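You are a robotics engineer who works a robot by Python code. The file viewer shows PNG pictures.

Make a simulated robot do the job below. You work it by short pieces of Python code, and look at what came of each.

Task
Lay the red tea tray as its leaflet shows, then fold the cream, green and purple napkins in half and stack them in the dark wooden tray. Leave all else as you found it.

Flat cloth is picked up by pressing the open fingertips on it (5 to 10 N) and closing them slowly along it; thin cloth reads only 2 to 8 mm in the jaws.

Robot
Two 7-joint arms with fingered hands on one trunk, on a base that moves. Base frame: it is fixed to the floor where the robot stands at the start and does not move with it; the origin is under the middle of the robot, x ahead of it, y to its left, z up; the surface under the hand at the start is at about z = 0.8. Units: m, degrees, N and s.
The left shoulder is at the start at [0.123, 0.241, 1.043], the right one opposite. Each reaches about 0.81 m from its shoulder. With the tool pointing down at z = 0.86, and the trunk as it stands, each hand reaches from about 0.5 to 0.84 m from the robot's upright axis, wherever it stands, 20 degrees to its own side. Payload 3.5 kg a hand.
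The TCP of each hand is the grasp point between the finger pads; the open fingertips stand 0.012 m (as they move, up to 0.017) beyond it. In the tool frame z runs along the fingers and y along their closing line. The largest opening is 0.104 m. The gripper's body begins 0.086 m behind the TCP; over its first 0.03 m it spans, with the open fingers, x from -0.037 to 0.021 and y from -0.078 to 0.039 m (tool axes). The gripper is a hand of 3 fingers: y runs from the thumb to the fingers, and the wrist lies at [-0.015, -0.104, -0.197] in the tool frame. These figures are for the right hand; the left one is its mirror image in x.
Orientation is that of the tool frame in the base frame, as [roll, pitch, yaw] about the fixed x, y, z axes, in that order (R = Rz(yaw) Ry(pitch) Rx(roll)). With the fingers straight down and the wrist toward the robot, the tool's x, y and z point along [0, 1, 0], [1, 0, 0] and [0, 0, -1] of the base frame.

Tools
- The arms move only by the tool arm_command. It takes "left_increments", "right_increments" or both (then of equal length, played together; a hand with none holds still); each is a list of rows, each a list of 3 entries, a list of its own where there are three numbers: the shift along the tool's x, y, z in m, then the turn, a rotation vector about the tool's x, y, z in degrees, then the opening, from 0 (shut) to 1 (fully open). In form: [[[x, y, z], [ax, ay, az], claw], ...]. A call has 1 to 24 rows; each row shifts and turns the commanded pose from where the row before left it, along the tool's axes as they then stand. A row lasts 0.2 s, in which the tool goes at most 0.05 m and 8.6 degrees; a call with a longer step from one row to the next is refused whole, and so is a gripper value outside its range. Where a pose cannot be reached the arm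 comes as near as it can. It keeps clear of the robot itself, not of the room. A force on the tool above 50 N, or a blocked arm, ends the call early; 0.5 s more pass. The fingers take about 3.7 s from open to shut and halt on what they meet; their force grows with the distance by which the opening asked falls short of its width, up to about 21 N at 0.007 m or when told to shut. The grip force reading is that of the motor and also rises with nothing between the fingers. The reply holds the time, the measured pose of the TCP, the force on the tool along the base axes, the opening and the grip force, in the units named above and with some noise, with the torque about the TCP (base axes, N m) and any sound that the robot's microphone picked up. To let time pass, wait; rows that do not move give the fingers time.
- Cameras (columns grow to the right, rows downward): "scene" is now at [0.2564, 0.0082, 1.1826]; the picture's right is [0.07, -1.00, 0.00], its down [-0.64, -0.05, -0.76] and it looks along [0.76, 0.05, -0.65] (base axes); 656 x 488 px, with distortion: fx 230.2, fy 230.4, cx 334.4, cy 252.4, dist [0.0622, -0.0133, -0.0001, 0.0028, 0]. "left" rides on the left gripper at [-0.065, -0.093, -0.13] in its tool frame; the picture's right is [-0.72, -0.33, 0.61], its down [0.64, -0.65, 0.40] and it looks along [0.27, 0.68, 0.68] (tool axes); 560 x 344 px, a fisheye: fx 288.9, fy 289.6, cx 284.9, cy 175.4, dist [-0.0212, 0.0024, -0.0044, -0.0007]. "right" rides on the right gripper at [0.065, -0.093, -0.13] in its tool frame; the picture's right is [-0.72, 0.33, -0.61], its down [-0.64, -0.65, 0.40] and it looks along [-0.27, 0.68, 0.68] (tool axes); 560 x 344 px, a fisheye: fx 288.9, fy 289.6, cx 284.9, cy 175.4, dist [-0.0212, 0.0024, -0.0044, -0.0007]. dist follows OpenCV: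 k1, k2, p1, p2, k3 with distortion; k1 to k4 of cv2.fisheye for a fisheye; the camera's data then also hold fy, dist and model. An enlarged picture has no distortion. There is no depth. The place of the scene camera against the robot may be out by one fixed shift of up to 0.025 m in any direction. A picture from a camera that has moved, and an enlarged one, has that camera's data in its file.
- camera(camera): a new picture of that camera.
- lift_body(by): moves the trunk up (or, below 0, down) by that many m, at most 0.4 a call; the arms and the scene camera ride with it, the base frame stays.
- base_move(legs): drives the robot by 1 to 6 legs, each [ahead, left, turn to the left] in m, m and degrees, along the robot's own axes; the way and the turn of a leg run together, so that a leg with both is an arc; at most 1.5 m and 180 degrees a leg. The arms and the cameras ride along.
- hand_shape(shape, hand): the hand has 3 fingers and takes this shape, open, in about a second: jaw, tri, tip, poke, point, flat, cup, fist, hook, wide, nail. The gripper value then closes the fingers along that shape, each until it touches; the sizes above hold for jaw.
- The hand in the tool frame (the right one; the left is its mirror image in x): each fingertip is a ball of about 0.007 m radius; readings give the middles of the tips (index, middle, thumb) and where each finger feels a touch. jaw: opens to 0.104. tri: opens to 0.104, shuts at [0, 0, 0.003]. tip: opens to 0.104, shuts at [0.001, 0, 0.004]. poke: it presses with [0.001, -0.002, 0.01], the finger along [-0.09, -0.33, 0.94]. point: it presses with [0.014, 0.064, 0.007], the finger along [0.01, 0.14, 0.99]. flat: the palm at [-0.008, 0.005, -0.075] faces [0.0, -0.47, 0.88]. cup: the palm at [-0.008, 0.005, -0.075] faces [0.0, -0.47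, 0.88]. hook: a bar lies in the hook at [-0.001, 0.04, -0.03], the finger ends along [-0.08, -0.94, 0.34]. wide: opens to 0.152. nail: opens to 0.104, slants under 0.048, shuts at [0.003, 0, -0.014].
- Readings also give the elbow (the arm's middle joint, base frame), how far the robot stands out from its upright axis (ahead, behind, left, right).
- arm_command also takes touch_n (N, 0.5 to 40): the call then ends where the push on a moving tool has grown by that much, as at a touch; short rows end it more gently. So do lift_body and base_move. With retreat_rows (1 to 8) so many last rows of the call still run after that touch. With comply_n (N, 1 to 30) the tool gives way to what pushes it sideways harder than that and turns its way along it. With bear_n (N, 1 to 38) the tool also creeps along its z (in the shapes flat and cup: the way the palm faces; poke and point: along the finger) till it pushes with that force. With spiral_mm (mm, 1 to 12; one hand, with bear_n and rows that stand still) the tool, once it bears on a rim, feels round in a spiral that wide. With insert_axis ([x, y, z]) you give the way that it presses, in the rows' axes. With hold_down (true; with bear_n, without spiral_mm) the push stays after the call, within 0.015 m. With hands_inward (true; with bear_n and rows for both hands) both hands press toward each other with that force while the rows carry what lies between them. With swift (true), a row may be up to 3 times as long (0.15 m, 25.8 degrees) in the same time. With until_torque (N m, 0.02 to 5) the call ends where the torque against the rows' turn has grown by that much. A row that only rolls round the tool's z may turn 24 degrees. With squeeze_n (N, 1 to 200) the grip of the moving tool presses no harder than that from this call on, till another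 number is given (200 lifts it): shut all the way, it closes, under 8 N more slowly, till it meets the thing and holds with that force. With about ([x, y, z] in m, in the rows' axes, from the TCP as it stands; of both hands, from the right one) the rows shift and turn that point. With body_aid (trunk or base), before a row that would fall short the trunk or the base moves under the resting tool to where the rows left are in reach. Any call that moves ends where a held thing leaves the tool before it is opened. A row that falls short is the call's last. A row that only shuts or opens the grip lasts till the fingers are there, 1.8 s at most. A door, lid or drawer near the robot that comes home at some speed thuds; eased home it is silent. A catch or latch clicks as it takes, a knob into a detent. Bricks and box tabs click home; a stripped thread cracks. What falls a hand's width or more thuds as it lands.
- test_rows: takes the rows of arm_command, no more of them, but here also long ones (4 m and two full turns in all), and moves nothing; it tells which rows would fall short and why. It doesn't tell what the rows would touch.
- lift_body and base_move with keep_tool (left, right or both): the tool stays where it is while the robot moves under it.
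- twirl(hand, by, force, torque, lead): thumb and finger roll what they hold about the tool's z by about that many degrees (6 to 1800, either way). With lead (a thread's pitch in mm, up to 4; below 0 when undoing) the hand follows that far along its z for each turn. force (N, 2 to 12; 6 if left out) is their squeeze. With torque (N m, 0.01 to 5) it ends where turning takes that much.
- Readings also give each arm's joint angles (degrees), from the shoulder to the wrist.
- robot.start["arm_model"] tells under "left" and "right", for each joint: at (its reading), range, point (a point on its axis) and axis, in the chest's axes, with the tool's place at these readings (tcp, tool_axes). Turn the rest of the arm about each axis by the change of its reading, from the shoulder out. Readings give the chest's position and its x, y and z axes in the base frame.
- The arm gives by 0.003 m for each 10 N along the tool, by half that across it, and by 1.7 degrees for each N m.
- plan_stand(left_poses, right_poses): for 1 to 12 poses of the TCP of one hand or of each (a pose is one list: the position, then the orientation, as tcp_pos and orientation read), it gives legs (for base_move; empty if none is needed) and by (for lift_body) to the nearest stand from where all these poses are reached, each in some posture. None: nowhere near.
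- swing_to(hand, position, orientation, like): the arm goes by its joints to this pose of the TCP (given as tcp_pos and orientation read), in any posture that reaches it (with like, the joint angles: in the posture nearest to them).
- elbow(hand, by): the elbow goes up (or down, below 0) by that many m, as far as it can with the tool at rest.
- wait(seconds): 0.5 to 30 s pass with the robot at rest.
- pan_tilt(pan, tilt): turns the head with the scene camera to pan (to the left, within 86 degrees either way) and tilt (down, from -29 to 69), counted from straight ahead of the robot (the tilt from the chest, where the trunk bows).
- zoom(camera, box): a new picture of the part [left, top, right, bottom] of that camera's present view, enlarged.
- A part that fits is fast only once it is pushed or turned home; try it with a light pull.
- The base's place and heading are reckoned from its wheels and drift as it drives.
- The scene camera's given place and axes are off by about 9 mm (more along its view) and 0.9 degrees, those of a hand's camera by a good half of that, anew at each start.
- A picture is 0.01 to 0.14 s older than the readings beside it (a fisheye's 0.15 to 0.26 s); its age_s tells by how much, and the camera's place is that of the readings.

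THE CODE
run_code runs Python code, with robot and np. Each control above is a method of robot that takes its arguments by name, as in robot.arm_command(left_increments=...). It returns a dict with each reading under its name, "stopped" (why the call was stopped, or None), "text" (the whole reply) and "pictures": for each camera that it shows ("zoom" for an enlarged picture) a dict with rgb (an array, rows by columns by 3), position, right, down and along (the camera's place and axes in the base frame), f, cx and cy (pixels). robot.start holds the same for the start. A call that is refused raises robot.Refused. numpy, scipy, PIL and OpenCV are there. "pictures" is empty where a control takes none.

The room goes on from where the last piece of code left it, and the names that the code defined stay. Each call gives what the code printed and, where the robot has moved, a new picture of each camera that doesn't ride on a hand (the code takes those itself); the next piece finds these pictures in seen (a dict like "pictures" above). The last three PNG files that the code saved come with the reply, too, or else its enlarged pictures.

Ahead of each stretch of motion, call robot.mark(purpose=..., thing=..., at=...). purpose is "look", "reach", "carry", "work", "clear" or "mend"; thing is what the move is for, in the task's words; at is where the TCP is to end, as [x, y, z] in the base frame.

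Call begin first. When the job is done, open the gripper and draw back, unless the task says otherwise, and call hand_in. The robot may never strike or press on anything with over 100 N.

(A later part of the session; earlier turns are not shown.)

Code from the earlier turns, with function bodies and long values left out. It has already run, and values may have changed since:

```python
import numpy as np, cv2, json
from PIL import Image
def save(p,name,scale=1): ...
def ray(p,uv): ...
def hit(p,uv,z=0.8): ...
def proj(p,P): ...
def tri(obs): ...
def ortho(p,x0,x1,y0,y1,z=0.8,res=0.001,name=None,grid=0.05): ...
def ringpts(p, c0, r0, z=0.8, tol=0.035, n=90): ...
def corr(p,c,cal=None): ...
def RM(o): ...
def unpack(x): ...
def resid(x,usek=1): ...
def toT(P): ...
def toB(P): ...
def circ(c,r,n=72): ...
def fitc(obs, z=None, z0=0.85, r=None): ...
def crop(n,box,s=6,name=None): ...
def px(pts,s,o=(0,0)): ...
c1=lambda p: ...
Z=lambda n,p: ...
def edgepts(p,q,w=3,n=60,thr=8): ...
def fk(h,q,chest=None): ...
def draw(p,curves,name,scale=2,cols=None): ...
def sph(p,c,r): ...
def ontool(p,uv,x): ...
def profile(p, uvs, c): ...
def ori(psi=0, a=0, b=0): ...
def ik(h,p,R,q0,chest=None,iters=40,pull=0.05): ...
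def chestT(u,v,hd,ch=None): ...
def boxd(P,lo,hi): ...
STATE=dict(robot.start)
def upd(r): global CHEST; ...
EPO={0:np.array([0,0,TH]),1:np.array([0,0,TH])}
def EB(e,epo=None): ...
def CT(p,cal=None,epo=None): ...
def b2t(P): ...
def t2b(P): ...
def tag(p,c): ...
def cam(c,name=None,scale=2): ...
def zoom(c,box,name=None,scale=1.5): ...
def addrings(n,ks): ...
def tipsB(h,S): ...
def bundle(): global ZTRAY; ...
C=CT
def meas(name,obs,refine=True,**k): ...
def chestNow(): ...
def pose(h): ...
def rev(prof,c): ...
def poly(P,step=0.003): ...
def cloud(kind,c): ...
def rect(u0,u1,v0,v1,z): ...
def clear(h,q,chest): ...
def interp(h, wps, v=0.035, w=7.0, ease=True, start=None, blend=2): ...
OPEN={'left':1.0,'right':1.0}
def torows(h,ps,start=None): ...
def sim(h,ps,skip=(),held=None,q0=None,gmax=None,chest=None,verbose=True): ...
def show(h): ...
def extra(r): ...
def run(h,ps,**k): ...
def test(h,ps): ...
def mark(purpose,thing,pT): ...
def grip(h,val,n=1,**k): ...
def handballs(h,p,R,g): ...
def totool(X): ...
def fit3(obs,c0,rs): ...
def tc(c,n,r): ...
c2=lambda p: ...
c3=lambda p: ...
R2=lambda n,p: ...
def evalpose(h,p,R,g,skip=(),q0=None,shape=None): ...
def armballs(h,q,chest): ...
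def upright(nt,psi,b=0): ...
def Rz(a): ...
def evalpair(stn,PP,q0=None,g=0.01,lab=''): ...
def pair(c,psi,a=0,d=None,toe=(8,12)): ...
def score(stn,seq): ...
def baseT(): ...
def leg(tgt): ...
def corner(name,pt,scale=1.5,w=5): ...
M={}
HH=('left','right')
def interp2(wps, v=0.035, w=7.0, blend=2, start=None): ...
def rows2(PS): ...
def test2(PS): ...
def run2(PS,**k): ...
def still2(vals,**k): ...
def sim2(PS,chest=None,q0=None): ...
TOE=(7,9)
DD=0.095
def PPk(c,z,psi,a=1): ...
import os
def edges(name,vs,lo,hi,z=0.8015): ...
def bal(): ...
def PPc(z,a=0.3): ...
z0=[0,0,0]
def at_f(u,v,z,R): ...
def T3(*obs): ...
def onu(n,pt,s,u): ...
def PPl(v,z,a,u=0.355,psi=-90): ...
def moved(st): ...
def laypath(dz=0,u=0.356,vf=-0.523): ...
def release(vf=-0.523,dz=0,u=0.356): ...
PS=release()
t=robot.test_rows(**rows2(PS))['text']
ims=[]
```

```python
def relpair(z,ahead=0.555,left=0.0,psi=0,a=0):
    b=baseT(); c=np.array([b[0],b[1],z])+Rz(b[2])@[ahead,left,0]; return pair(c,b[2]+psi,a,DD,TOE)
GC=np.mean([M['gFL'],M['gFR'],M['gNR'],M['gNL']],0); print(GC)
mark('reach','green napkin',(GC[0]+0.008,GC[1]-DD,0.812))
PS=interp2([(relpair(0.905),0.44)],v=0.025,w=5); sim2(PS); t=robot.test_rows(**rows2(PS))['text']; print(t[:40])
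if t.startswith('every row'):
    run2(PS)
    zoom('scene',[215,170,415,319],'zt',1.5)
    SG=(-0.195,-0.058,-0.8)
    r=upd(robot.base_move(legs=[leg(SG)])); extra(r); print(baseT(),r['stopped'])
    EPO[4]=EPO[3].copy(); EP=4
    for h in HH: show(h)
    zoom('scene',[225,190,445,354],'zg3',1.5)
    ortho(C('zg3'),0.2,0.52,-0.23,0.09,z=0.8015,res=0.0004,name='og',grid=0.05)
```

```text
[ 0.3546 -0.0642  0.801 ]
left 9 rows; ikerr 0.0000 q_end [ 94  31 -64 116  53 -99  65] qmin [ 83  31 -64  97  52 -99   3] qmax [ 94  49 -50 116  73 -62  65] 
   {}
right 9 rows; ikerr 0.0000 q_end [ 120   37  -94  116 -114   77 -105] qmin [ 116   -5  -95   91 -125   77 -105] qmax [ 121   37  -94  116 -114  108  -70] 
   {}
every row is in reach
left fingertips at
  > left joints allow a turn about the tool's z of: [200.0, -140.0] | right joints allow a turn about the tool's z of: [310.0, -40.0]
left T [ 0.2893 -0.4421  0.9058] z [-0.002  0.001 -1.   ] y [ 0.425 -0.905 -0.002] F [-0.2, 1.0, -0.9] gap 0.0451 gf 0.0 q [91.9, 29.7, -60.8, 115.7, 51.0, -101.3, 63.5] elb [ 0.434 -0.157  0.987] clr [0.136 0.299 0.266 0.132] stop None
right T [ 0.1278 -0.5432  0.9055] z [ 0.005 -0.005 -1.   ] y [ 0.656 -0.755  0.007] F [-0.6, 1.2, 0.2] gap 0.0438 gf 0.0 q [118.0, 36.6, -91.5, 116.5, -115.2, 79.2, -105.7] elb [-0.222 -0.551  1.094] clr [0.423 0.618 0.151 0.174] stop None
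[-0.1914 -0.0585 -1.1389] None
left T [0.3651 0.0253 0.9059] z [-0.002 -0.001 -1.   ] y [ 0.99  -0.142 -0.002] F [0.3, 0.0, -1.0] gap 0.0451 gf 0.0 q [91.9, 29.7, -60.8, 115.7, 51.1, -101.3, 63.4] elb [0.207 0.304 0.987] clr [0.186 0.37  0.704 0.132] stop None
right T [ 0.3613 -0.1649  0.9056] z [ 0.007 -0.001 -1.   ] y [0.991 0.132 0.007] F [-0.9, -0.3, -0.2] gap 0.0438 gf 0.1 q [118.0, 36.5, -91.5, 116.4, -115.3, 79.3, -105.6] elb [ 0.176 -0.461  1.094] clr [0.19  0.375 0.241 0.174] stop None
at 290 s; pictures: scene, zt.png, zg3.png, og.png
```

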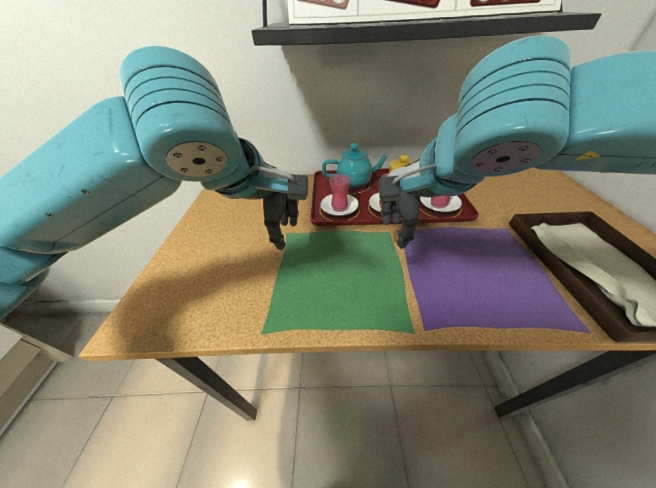

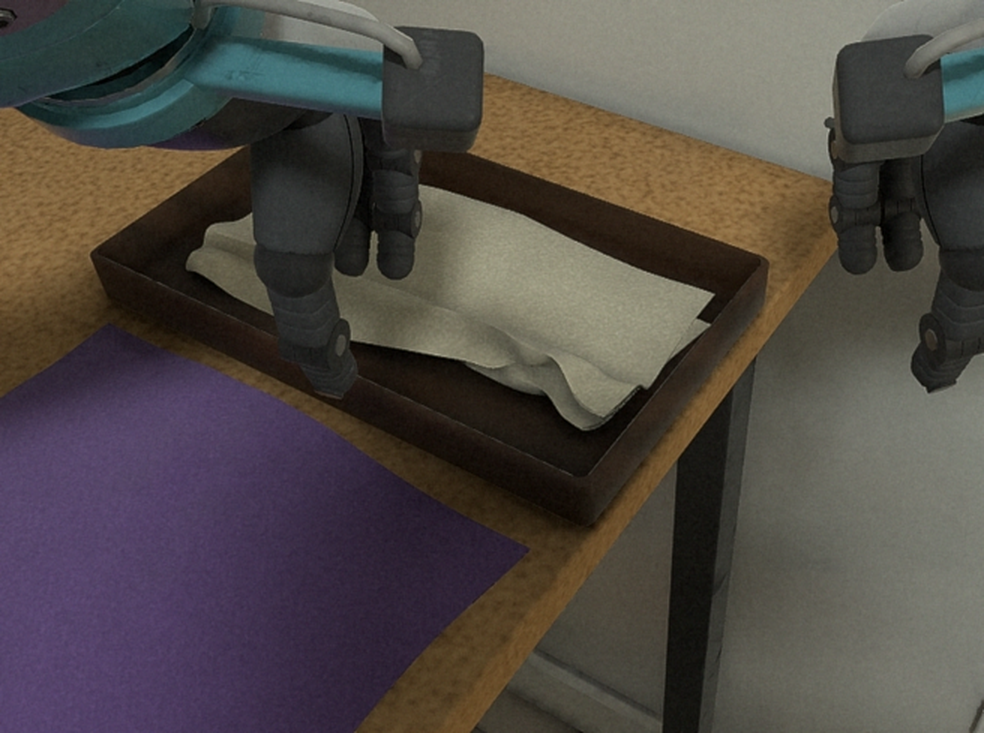

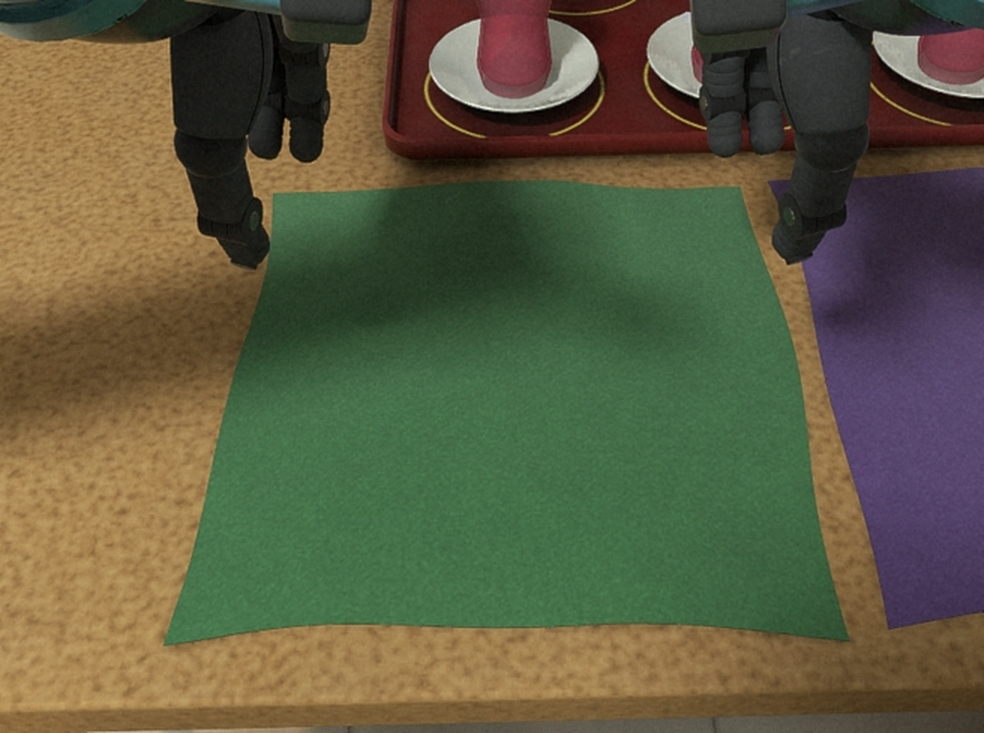

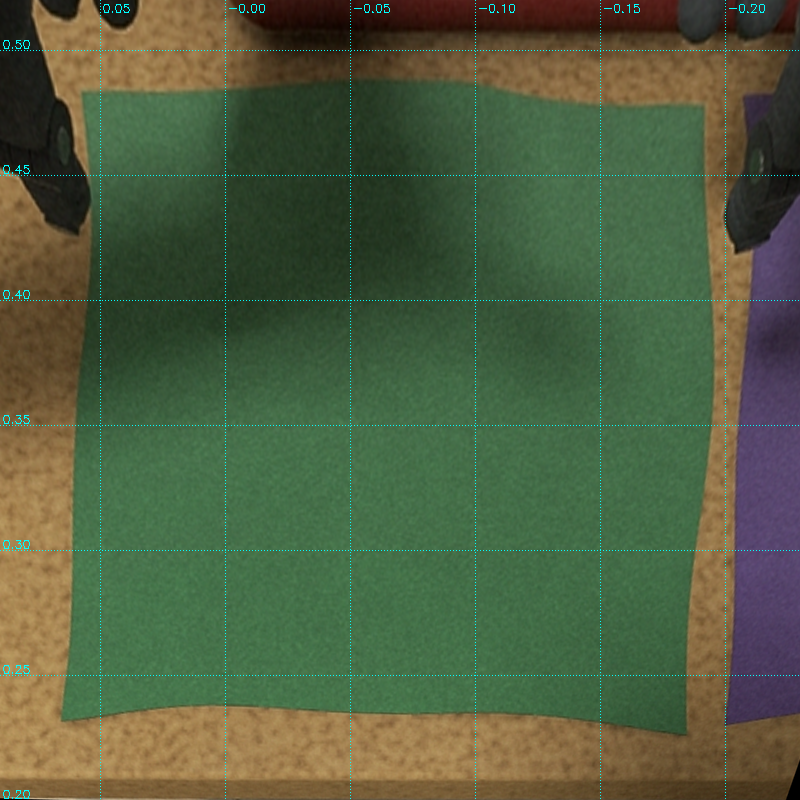

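```python
def PPg(c,z,psi,al=-0.2,ar=0.0):
    return {'left':pair((c[0],c[1],z),psi,al,DD,TOE)['left'],'right':pair((c[0],c[1],z),psi,ar,DD,TOE)['right']}
G0=(0.3632,-0.066)
PS=interp2([(PPg(G0,0.835,-1.4),0.44,0.02),(PPg(G0,0.8145,-1.4),0.44,0.01)])
sim2(PS); run2(PS)
for h in HH: print(STATE[h+'_torque'],STATE[h+'_fingertips'])
TQ0={h:np.array(STATE[h+'_torque']) for h in HH}
mark('work','green napkin',(G0[0],G0[1]-DD,0.811))
r=still2([0.44]*5,bear_n=8); bal()
zoom('scene',[225,190,445,354],'zg4',1.5)
```

```text
left 7 rows; ikerr 0.0000 q_end [ 85  34 -71 117  42 -90  67] qmin [  85   30  -71  116   42 -100   64] qmax [ 92  34 -62 117  51 -90  67] 
   {'table': (0.0041, 6)}
right 7 rows; ikerr 0.0000 q_end [ 109   35  -99  117 -129   73  -99] qmin [ 109   35  -99  117 -129   73 -105] qmax [ 117   36  -92  117 -117   79  -99] 
   {'table': (0.004, 6)}
  > left joints allow a turn about the tool's z of: [210.0, -120.0] | right joints allow a turn about the tool's z of: [310.0, -40.0]
left T [0.3652 0.029  0.815 ] z [-0.002 -0.001 -1.   ] y [ 0.99  -0.142 -0.002] F [0.3, -0.7, -0.5] gap 0.0451 gf 0.1 q [81.0, 32.6, -66.5, 116.9, 39.8, -92.4, 64.4] elb [0.184 0.317 0.938] clr [0.245 0.37  0.708 0.083] stop None
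right T [ 0.3605 -0.1605  0.8147] z [-0.003 -0.    -1.   ] y [ 0.991  0.132 -0.003] F [-0.4, -0.2, 0.3] gap 0.0438 gf 0.1 q [107.9, 35.5, -97.7, 116.7, -128.6, 74.3, -100.1] elb [ 0.184 -0.457  1.046] clr [0.249 0.375 0.245 0.082] stop None
[0.11, 0.01, 0.07] [[-0.0053, 0.0291, 0.0041], [0.0113, 0.0303, 0.0039], [-0.0003, -0.0309, 0.002]]
[0.02, -0.02, -0.01] [[0.0054, 0.0297, 0.0039], [-0.0118, 0.0297, 0.0034], [-0.0002, -0.0302, 0.003]]
  > left_mean force: [-0.15, 0.45, 6.81] | left_touch: [-, -, [-0.0038, -0.0347, 0.0112]] | right_mean force: [-0.56, -0.2, 6.84] | right_touch: [[0.0099, 0.0322, 0.0112], -, -] | left joints allow a turn about the tool's z of: [210.0, -120.0] | right joints allow a turn about the tool's z of: [310.0, -40.0]
left T [0.3653 0.0288 0.812 ] z [ 0.005 -0.004 -1.   ] y [ 0.99  -0.142  0.005] F [-0.5, 0.7, 8.7] gap 0.046 gf 0.1 q [80.4, 32.7, -66.7, 116.8, 39.0, -91.8, 64.5] elb [0.183 0.317 0.935] clr [0.248 0.371 0.708 0.08 ] stop None
  tips [[-0.0053, 0.0291, 0.0041], [0.0113, 0.0303, 0.0039], [-0.0003, -0.0309, 0.002]] touch [None, None, [-0.0038, -0.0347, 0.0112]] meanF [-0.15, 0.45, 6.81] tq [-0.01, -0.07, 0.0]
right T [ 0.3607 -0.1603  0.8127] z [-0.     0.002 -1.   ] y [0.991 0.133 0.   ] F [-0.7, 0.3, 7.3] gap 0.0464 gf 0.0 q [107.6, 35.5, -97.8, 116.6, -129.1, 73.9, -100.1] elb [ 0.184 -0.457  1.044] clr [0.25  0.375 0.245 0.081] stop None
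  tips [[0.0054, 0.0297, 0.0039], [-0.0107, 0.0314, 0.0041], [-0.0016, -0.0308, 0.0031]] touch [[0.0099, 0.0322, 0.0112], None, None] meanF [-0.56, -0.2, 6.84] tq [-0.02, -0.03, 0.05]
left tool tq [-0.045 -0.137  0.069] tool F [ 0.8 -0.3 -8.7] cop y 0.005 a 0.30 z 0.812 gap 0.046 [[-0.0053, 0.0291, 0.0041], [0.0113, 0.0303, 0.0039], [-0.0003, -0.0309, 0.002]]
right tool tq [ 0.012 -0.039 -0.06 ] tool F [ 0.6 -0.4 -7.3] cop y -0.002 a 0.00 z 0.8127 gap 0.0464 [[0.0054, 0.0297, 0.0039], [-0.0107, 0.0314, 0.0041], [-0.0016, -0.0308, 0.0031]]
at 293 s; pictures: scene, zg4.png
```

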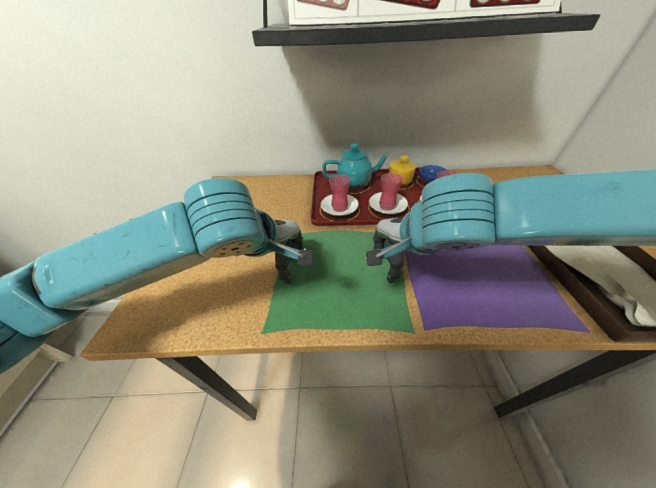

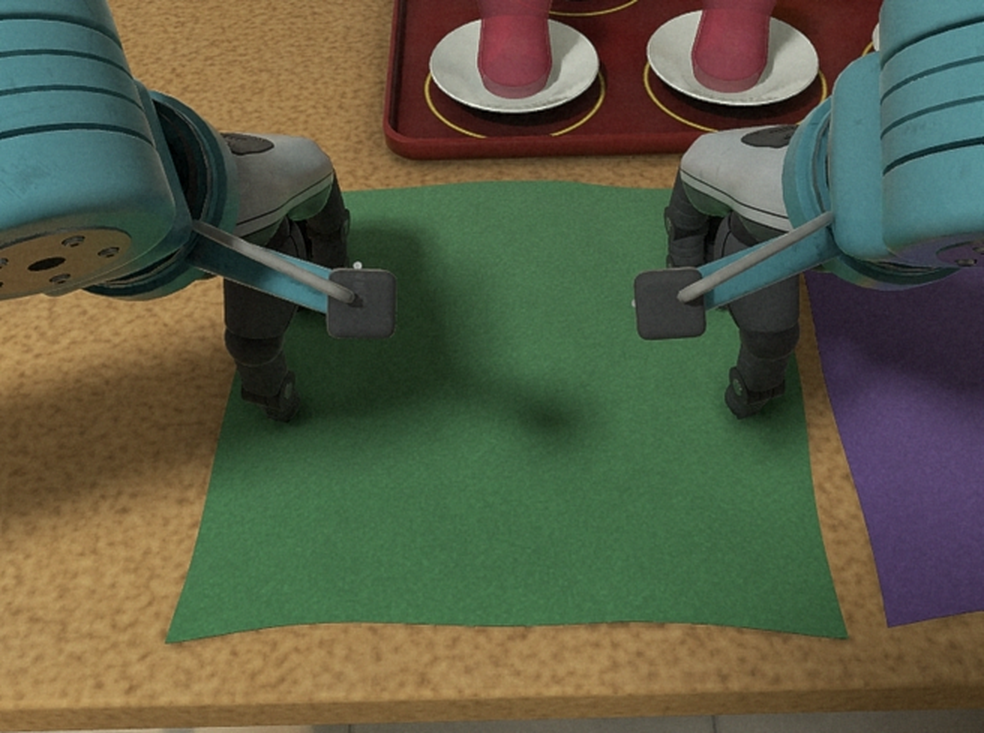

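```python
r=still2([0,0,0],bear_n=8); print([r[h+'_gripper_force'] for h in HH])
zoom('scene',[225,190,445,354],'zg5',1.5)
ortho(C('zg5'),0.2,0.52,-0.23,0.09,z=0.8015,res=0.0004,name='og',grid=0.05)
zoom('right',[0,0,200,150],'rz3',1.2); zoom('left',[360,0,560,150],'lz',1.2)
```

```text
> left_mean force: [0.97, 1.53, 8.65] | right_mean force: [-2.64, -0.09, 6.19] | left joints allow a turn about the tool's z of: [210.0, -120.0] | right joints allow a turn about the tool's z of: [310.0, -40.0]
left T [0.366  0.0296 0.8108] z [ 0.006 -0.004 -1.   ] y [ 0.99  -0.14   0.007] F [0.9, 1.8, 8.4] gap 0.0022 gf 20.7 q [80.2, 32.8, -66.6, 116.8, 38.7, -91.6, 64.4] elb [0.182 0.318 0.934] clr [0.248 0.37  0.709 0.079] stop None
  tips [[-0.006, 0.0095, 0.0031], [0.0118, -0.0051, 0.0014], [-0.0024, -0.0021, -0.0002]] touch None meanF [0.97, 1.53, 8.65] tq [-0.02, -0.13, -0.01]
right T [ 0.3598 -0.1601  0.8115] z [-0.     0.002 -1.   ] y [0.991 0.133 0.   ] F [-3.2, -0.5, 8.2] gap 0.0 gf 20.5 q [107.4, 35.4, -97.8, 116.6, -129.3, 74.0, -99.9] elb [ 0.185 -0.456  1.043] clr [0.251 0.376 0.246 0.08 ] stop None
  tips [[0.0044, -0.0015, 0.003], [-0.0114, 0.009, 0.0028], [-0.0036, 0.0018, 0.0017]] touch None meanF [-2.64, -0.09, 6.19] tq [0.02, -0.04, -0.01]
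[20.7, 20.5]
at 297 s; pictures: scene, og.png, rz3.png, lz.png
```

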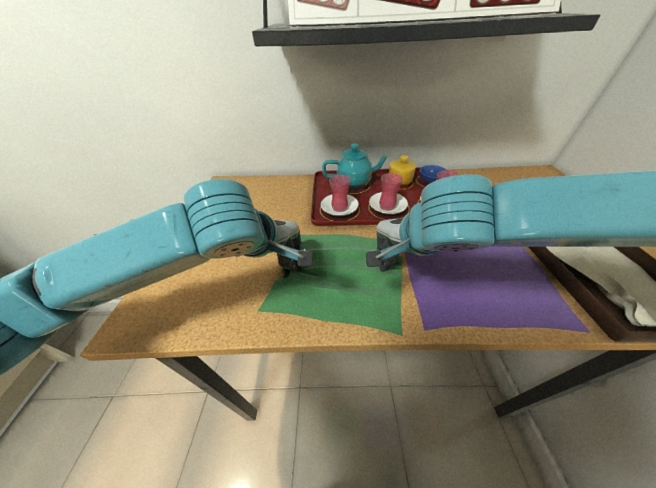

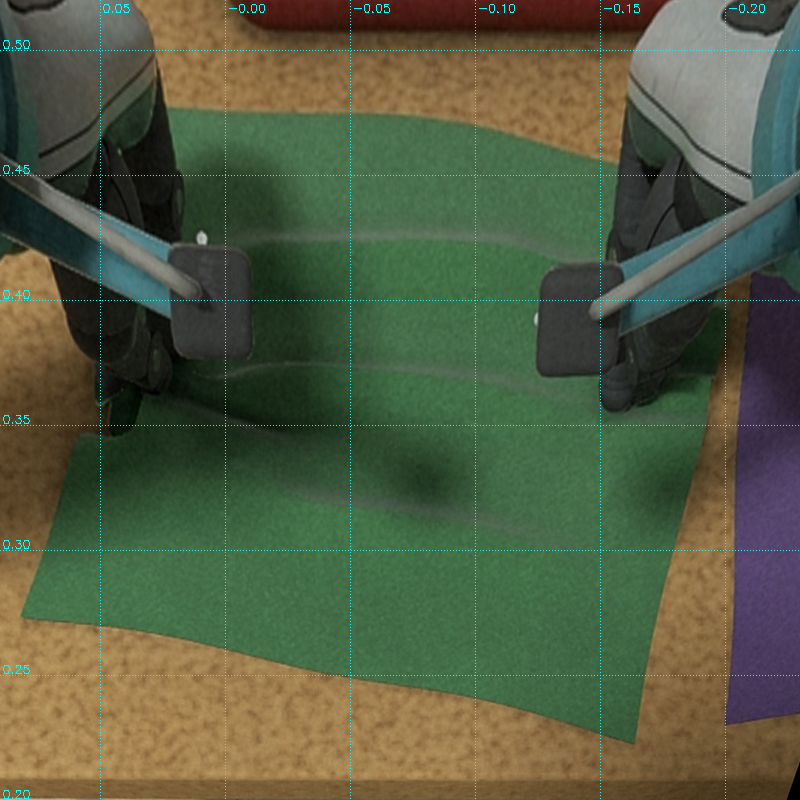

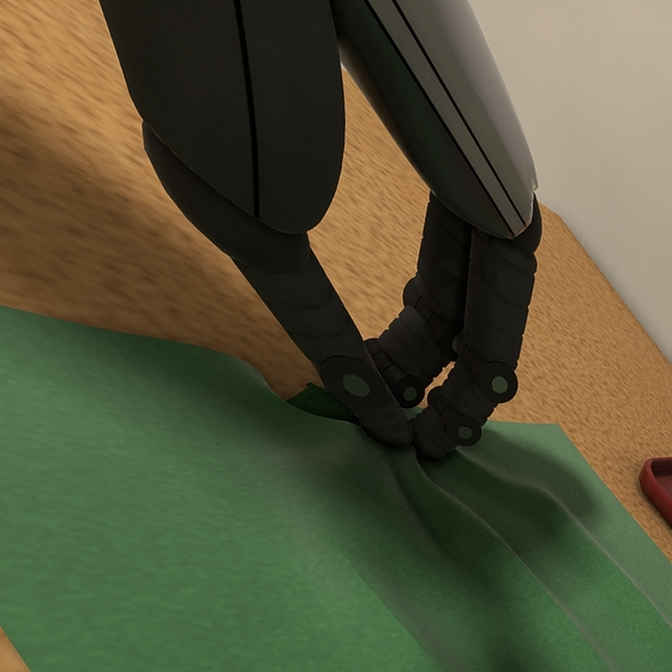

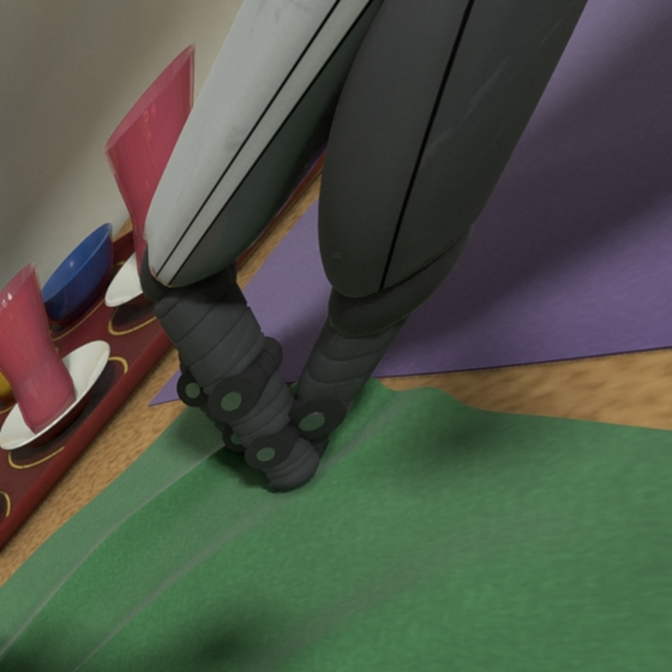

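```python
h='right'; p,R=pose(h); Rr=PPg(G0,0.8,-1.4,ar=0.6)['right'][1]; tg=np.array([0.354,-0.158,0.834])
mark('mend','green napkin',(0.354,-0.158,0.812))
ps=[(p+[0,0,0.010],R,0),(p+[-0.001,0,0.020],Rr,0),(tg+[0,0,0.002],Rr,0.2),(tg+[0,0,0.002],Rr,0.44),(tg+[0,0,0.002],Rr,0.44),(tg+[0,0,0.002],Rr,0.44)]
run(h,ps); print(STATE['right_fingertips'],STATE['right_torque'])
zoom('scene',[225,190,445,354],'zg5',1.5)
ortho(C('zg5'),0.2,0.52,-0.23,0.09,z=0.8015,res=0.0004,name='og',grid=0.05)
zoom('right',[0,0,140,110],'rz3',1.2); zoom('left',[360,0,560,150],'lz',1.5)
```

```text
> left_mean force: [-0.49, 1.64, 9.26] | right_mean force: [-0.72, -0.03, -0.2] | right joints allow a turn about the tool's z of: [310.0, -50.0]
right T [ 0.3547 -0.1588  0.8328] z [ 0.007 -0.001 -1.   ] y [0.991 0.132 0.007] F [-0.7, -0.2, -0.3] gap 0.0438 gf 0.0 q [109.6, 35.7, -96.3, 118.6, -127.0, 76.3, -99.7] elb [ 0.183 -0.458  1.054] clr [0.24  0.382 0.244 0.101] stop None
[[0.0061, 0.0297, 0.0042], [-0.0106, 0.0304, 0.0039], [-0.0002, -0.0309, 0.0033]] [0.06, -0.09, -0.03]
at 299 s; pictures: scene, og.png, rz3.png, lz.png
```

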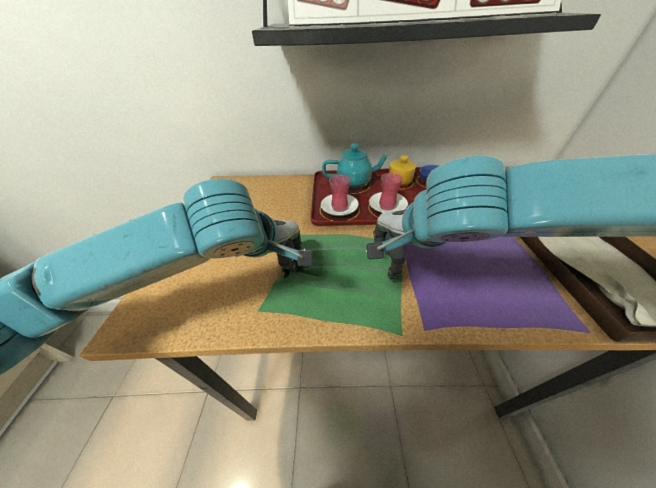

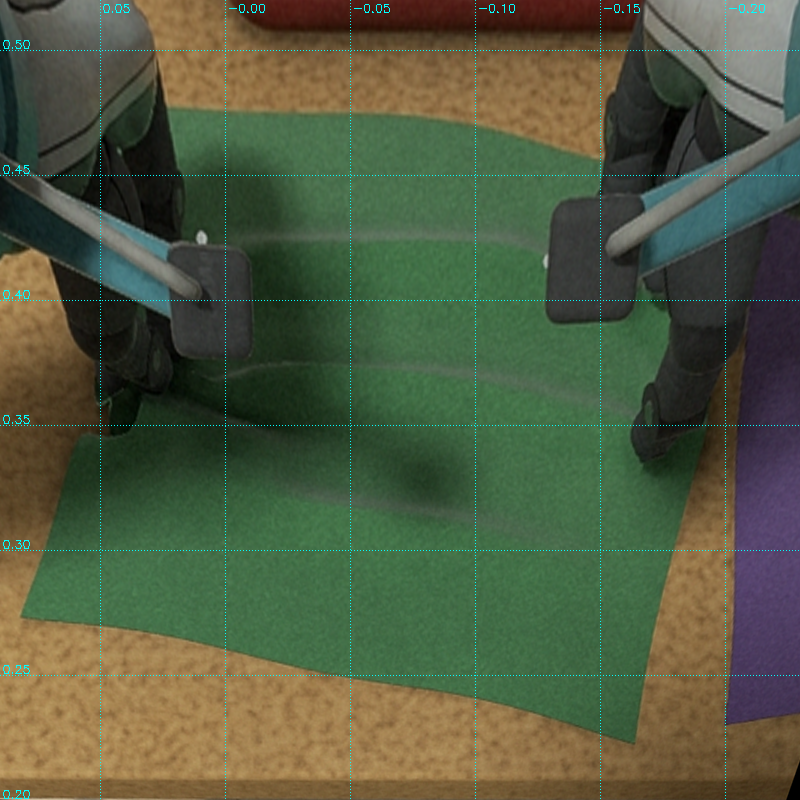

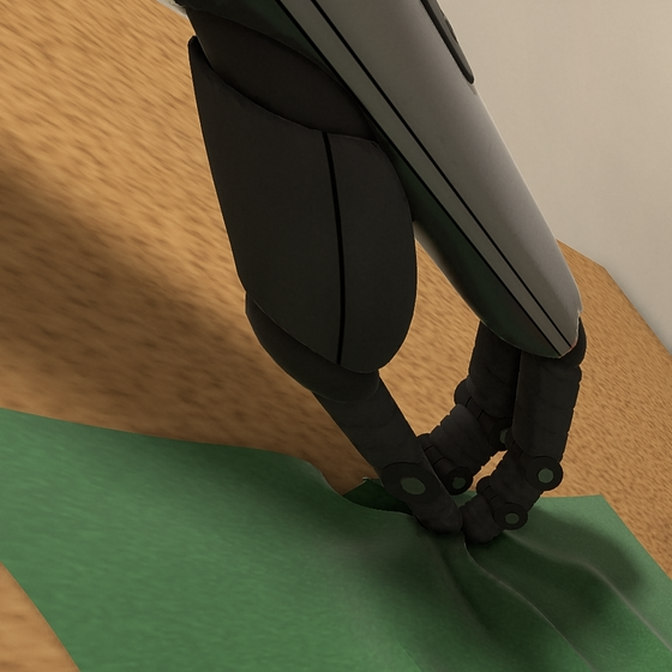

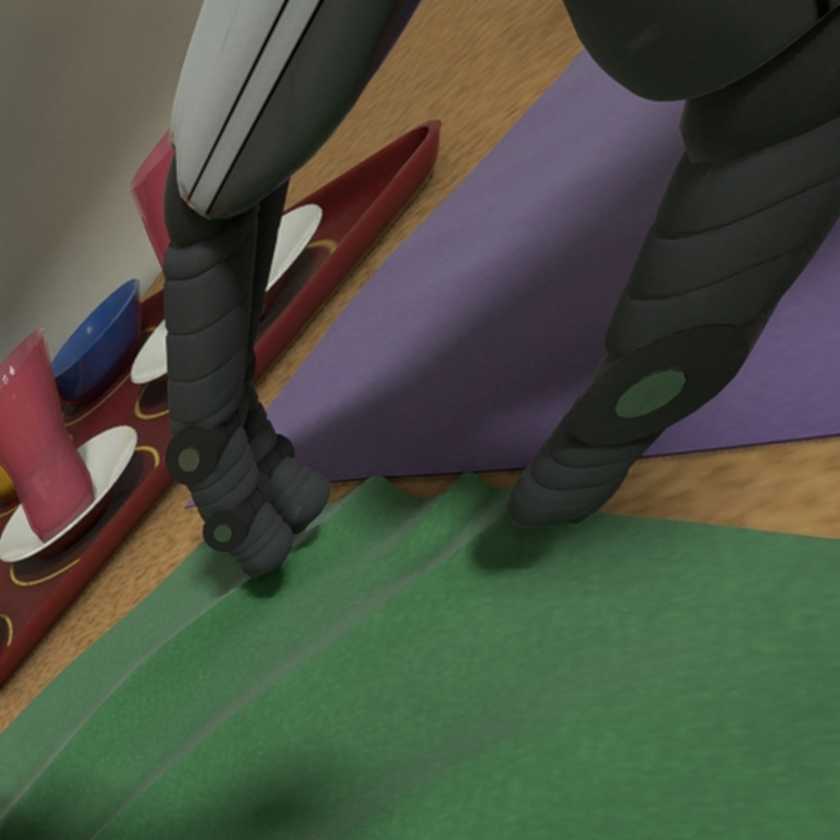

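```python
h='right'; tg=np.array([0.355,-0.157,0.815])
ps=interp(h,[(tg,Rr,0.44,0.009)]); run(h,ps)
TQ0['right']=np.array([0.0,-0.03,-0.02]); TQ0['left']=np.array([-0.03,-0.15,-0.02])
mark('work','green napkin',(0.355,-0.157,0.811))
r=grip(h,0.44,5,bear_n=8); bal()
a_=np.degrees(np.arcsin(RM(STATE['right_orientation'])[2,1])); print(a_)
```

```text
> right joints allow a turn about the tool's z of: [300.0, -50.0]
right T [ 0.3548 -0.1571  0.8151] z [ 0.016  0.    -1.   ] y [0.991 0.132 0.016] F [-0.9, -0.4, 0.5] gap 0.0438 gf 0.1 q [107.5, 35.3, -97.6, 118.5, -130.5, 75.5, -98.3] elb [ 0.185 -0.456  1.044] clr [0.253 0.383 0.246 0.083] stop None
  > left_mean force: [0.09, 1.66, 9.04] | right_mean force: [-0.68, -0.37, 6.39] | right_touch: [-, -, [0.0029, -0.0343, 0.0117]] | right joints allow a turn about the tool's z of: [300.0, -50.0]
right T [ 0.3553 -0.1566  0.8128] z [ 0.014  0.    -1.   ] y [0.991 0.132 0.014] F [-0.6, 0.2, 7.9] gap 0.0442 gf 0.0 q [107.2, 35.2, -97.7, 118.1, -130.6, 75.2, -98.4] elb [ 0.185 -0.455  1.042] clr [0.254 0.382 0.247 0.081] stop None
  tips [[0.0061, 0.0297, 0.0042], [-0.0106, 0.0304, 0.0039], [-0.0002, -0.0309, 0.0033]]
left tool tq [-0.027  0.024 -0.03 ] tool F [ 1.4  0.5 -9.5] cop y 0.003 a 0.40 z 0.8108 gap 0.0018 [[-0.006, 0.0095, 0.0031], [0.0118, -0.0051, 0.0014], [-0.0024, -0.0021, -0.0002]]
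right tool tq [ 0.23  -0.014  0.009] tool F [ 0.5 -0.3 -7.9] cop y -0.029 a 0.80 z 0.8128 gap 0.0442 [[0.0061, 0.0297, 0.0042], [-0.0106, 0.0304, 0.0039], [-0.0002, -0.0309, 0.0033]]
0.79999878145145
at 302 s; pictures: scene
```

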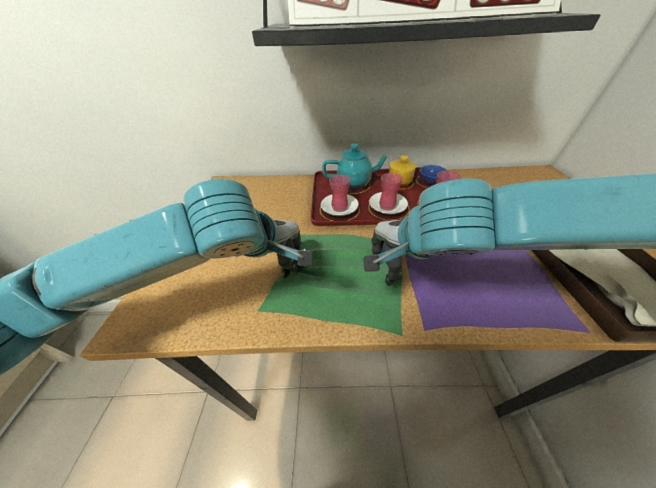

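```python
L=[[z0,[0.5,0,0],0.44],[z0,z0,0.44]]+[[z0,z0,0]]*3
r=upd(robot.arm_command(right_increments=L,bear_n=8)); extra(r); bal(); print([r[h+'_gripper_force'] for h in HH]); OPEN['right']=0; show('right')
zoom('scene',[225,190,445,354],'zg5',1.5)
ortho(C('zg5'),0.2,0.52,-0.23,0.09,z=0.8015,res=0.0004,name='og',grid=0.05)
zoom('right',[180,130,380,290],'rz',1.2); zoom('left',[380,0,560,110],'lz',1.5)
```

```text
> left_mean force: [0.37, 1.67, 8.97] | right_mean force: [-0.37, -0.27, 7.25] | right joints allow a turn about the tool's z of: [300.0, -50.0]
left tool tq [-0.068 -0.018 -0.04 ] tool F [ 1.3  1.1 -9.2] cop y 0.007 a 0.50 z 0.8111 gap 0.0009 [[-0.0059, 0.0092, 0.0025], [0.0105, -0.0073, -0.0002], [-0.0027, 0.001, -0.0015]]
right tool tq [-0.089 -0.123 -0.011] tool F [-3.1  1.3 -9.8] cop y 0.009 a 0.70 z 0.8117 gap 0.0046 [[0.0049, 0.0038, 0.002], [-0.0092, -0.0011, 0.0031], [0.0019, -0.0089, 0.0011]]
[21.2, 20.8]
right T [ 0.3574 -0.1573  0.8117] z [ 0.012 -0.    -1.   ] y [0.991 0.13  0.012] F [2.6, -2.0, 9.8] gap 0.0046 gf 20.8 q [107.1, 35.1, -97.7, 117.6, -130.7, 75.0, -98.6] elb [ 0.185 -0.454  1.042] clr [0.253 0.379 0.247 0.081] stop None
at 305 s; pictures: scene, og.png, rz.png, lz.png
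```

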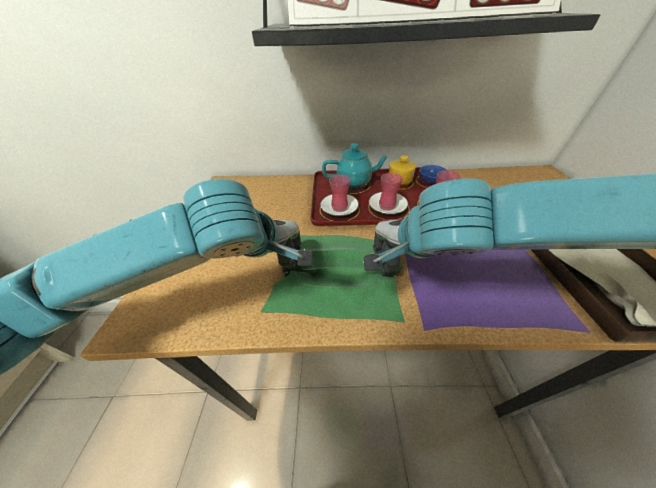

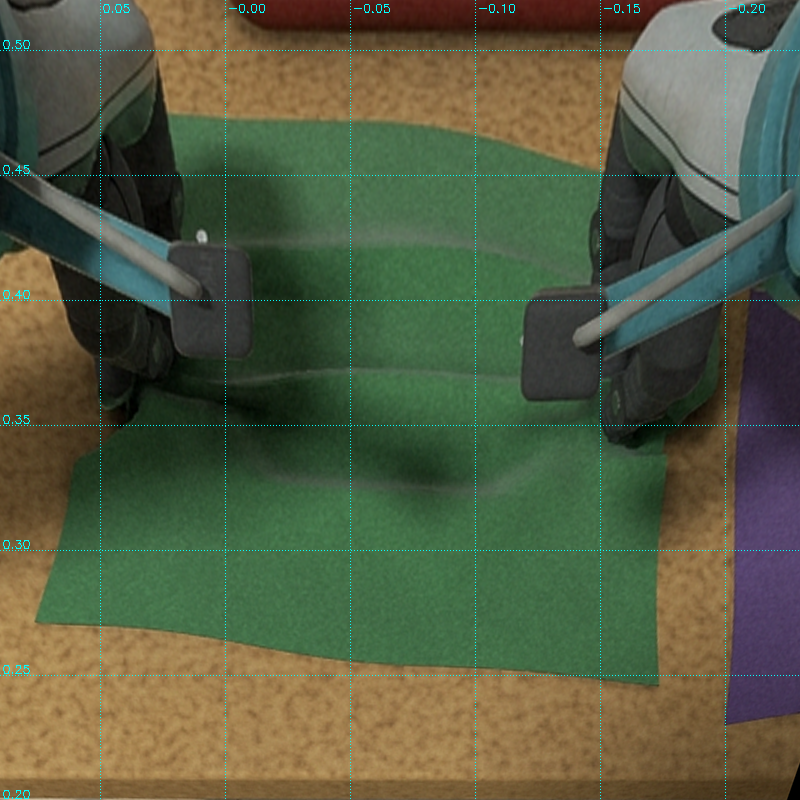

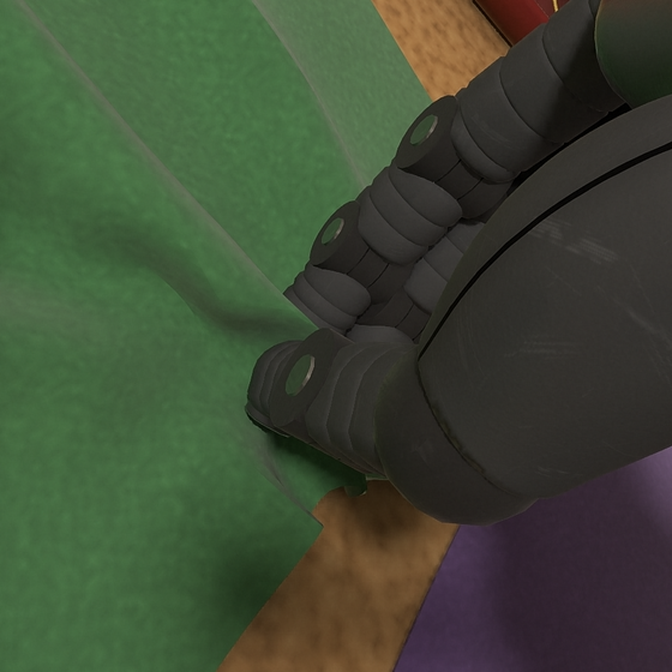

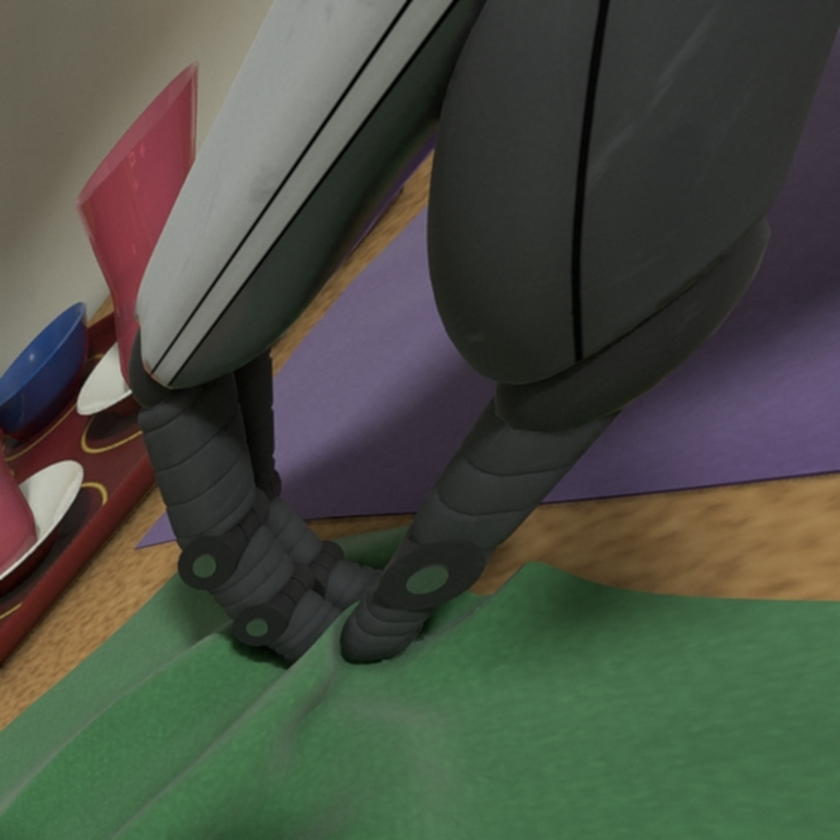

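```python
mark('work','green napkin',(0.362,-0.16,0.945))
P0={h:pose(h) for h in HH}
PS=interp2([({h:(P0[h][0]+[0,0,0.035],P0[h][1]) for h in HH},0,0.009)])
for h in HH: PS[h]+= [PS[h][-1]]
run2(PS); bal()
zoom('scene',[225,190,445,354],'zg5',1.5); zoom('right',[0,0,180,130],'rz3',1.2); zoom('left',[200,140,400,300],'lz',1.2)
```

```text
> left joints allow a turn about the tool's z of: [210.0, -120.0] | right joints allow a turn about the tool's z of: [310.0, -50.0] | stopped in row 6 (left hand): the held thing left the tool; the commanded pose is now the measured one
left T [0.3658 0.0289 0.8408] z [-0.002 -0.001 -1.   ] y [ 0.99  -0.142 -0.002] F [-0.6, -0.1, -1.2] gap 0.0009 gf 21.1 q [83.3, 31.8, -64.0, 117.1, 42.7, -95.4, 63.5] elb [0.19  0.313 0.948] clr [0.226 0.37  0.708 0.093] stop stopped in row 6 (left hand): the held thing left the tool; the commanded pose is now the measured one
right T [ 0.3556 -0.1568  0.8417] z [ 0.005  0.001 -1.   ] y [0.991 0.132 0.005] F [-0.6, -0.1, -0.4] gap 0.002 gf 21.2 q [110.3, 35.4, -95.2, 118.3, -125.5, 77.0, -100.4] elb [ 0.184 -0.456  1.058] clr [0.234 0.381 0.246 0.11 ] stop stopped in row 6 (left hand): the held thing left the tool; the commanded pose is now the measured one
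left tool tq [-0.045  0.05  -0.02 ] tool F [ 0.1 -0.6  1.2] cop y 0.090 a -0.10 z 0.8408 gap 0.0009 [[-0.0059, 0.0092, 0.0025], [0.0097, -0.0092, 0.0003], [-0.0007, 0.0035, -0.0019]]
right tool tq [-0.091  0.015  0.02 ] tool F [ 0.2 -0.6  0.4] cop y 0.182 a 0.30 z 0.8417 gap 0.002 [[0.0073, 0.0031, 0.0019], [-0.0082, -0.0007, 0.0031], [0.004, -0.012, 0.0019]]
at 307 s; pictures: scene, zg5.png, rz3.png, lz.png
```

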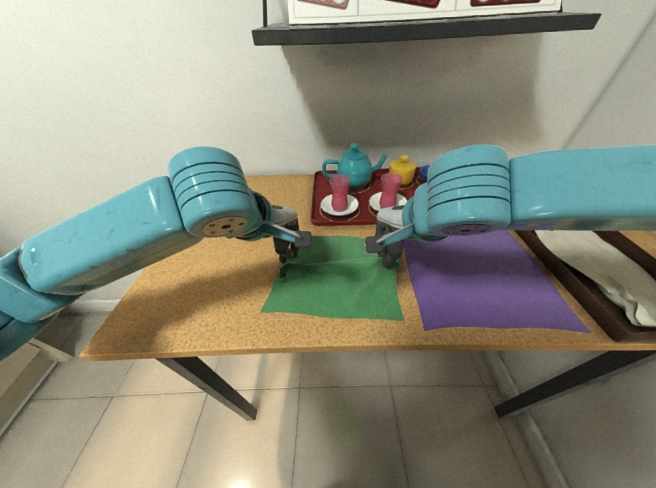

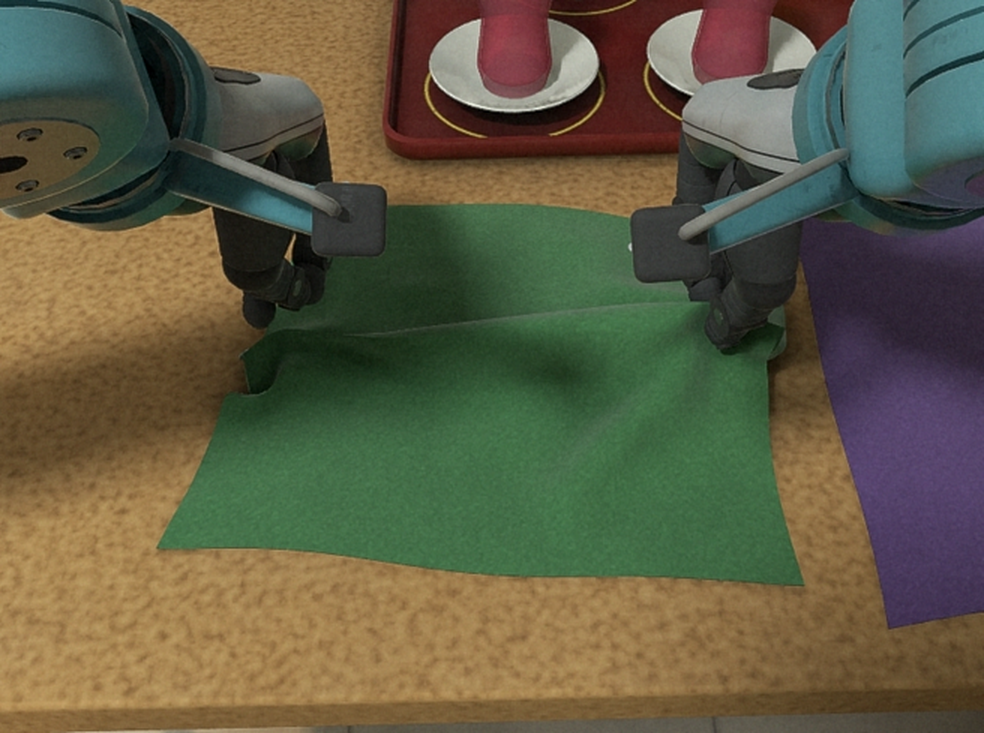

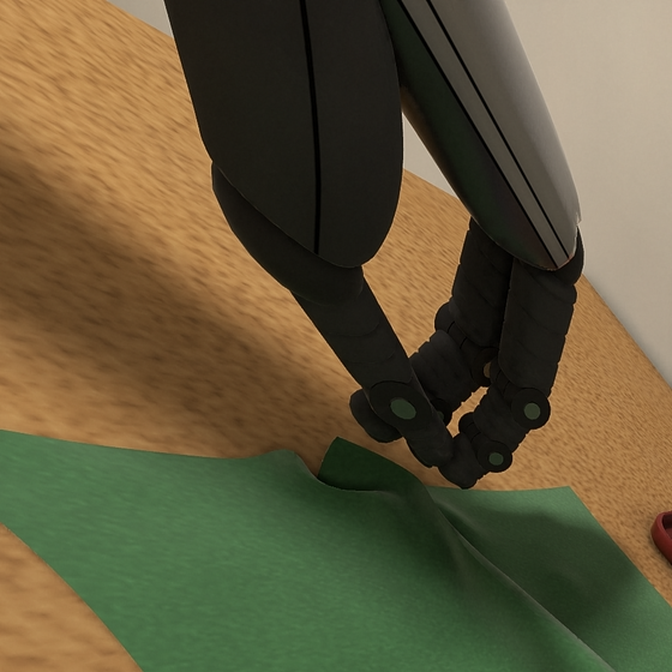

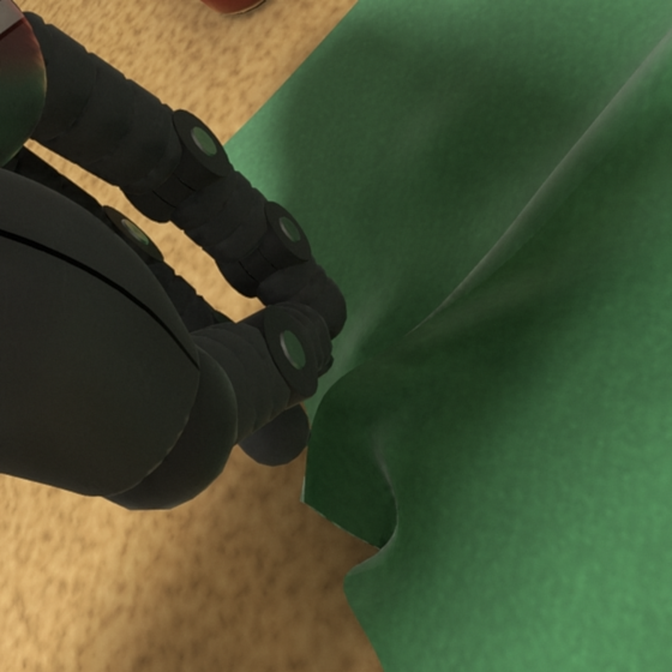

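```python
print('tip',T3(('rz3',(336,437),1.2),('lz',(303,499),1.2),('zg5',(239,357),1.5)))
print('foot',T3(('rz3',(320,476),1.2),('lz',(380,548),1.2),('zg5',(250,393),1.5)))
def onv(n,pt,s,v):
    p=C(n); d=ray(p,px([pt],s))[0]; o=p['position']; return (o+d*(v-o[1])/d[1]).round(4)
# crest: match scene crest against the left camera's crest
def curve3(n1,c1,s1,n2,c2,s2):
    A=np.array(poly([(x,y,0) for x,y in c2],1.0))[:,:2]; out=[]
    for pt in c1:
        best=min((T3((n1,pt,s1),(n2,a,s2)) for a in A[::2]),key=lambda t:t[1][0]); out.append(best)
    return out
for o in curve3('zg5',[(265,337),(285,330),(320,333),(360,335),(420,328),(500,317)],1.5,'lz',[(303,499),(313,420),(330,385),(360,365),(405,340),(480,260),(560,165),(660,45)],1.2): print(o)
ortho(C('zg5'),0.2,0.52,-0.23,0.09,z=0.8015,res=0.0004,name='og',grid=0.05)
zoom('right',[40,50,160,130],'rz4',1.2)
```

```text
tip (array([0.3551, 0.053 , 0.8201]), [0.0009, 0.002, 0.0014])
foot (array([0.3445, 0.0494, 0.8067]), [0.0002, 0.0004, 0.0006])
(array([0.3881, 0.0507, 0.7934]), [0.0, 0.0])
(array([0.3837, 0.0391, 0.8028]), [0.0, 0.0])
(array([0.3725, 0.0203, 0.8126]), [0.0001, 0.0001])
(array([0.3754, 0.003 , 0.8072]), [0.0001, 0.0001])
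(array([ 0.3733, -0.0251,  0.8132]), [0.0001, 0.0001])
(array([ 0.3711, -0.0615,  0.8214]), [0.0001, 0.0001])
at 307 s; pictures: og.png, rz4.png
```

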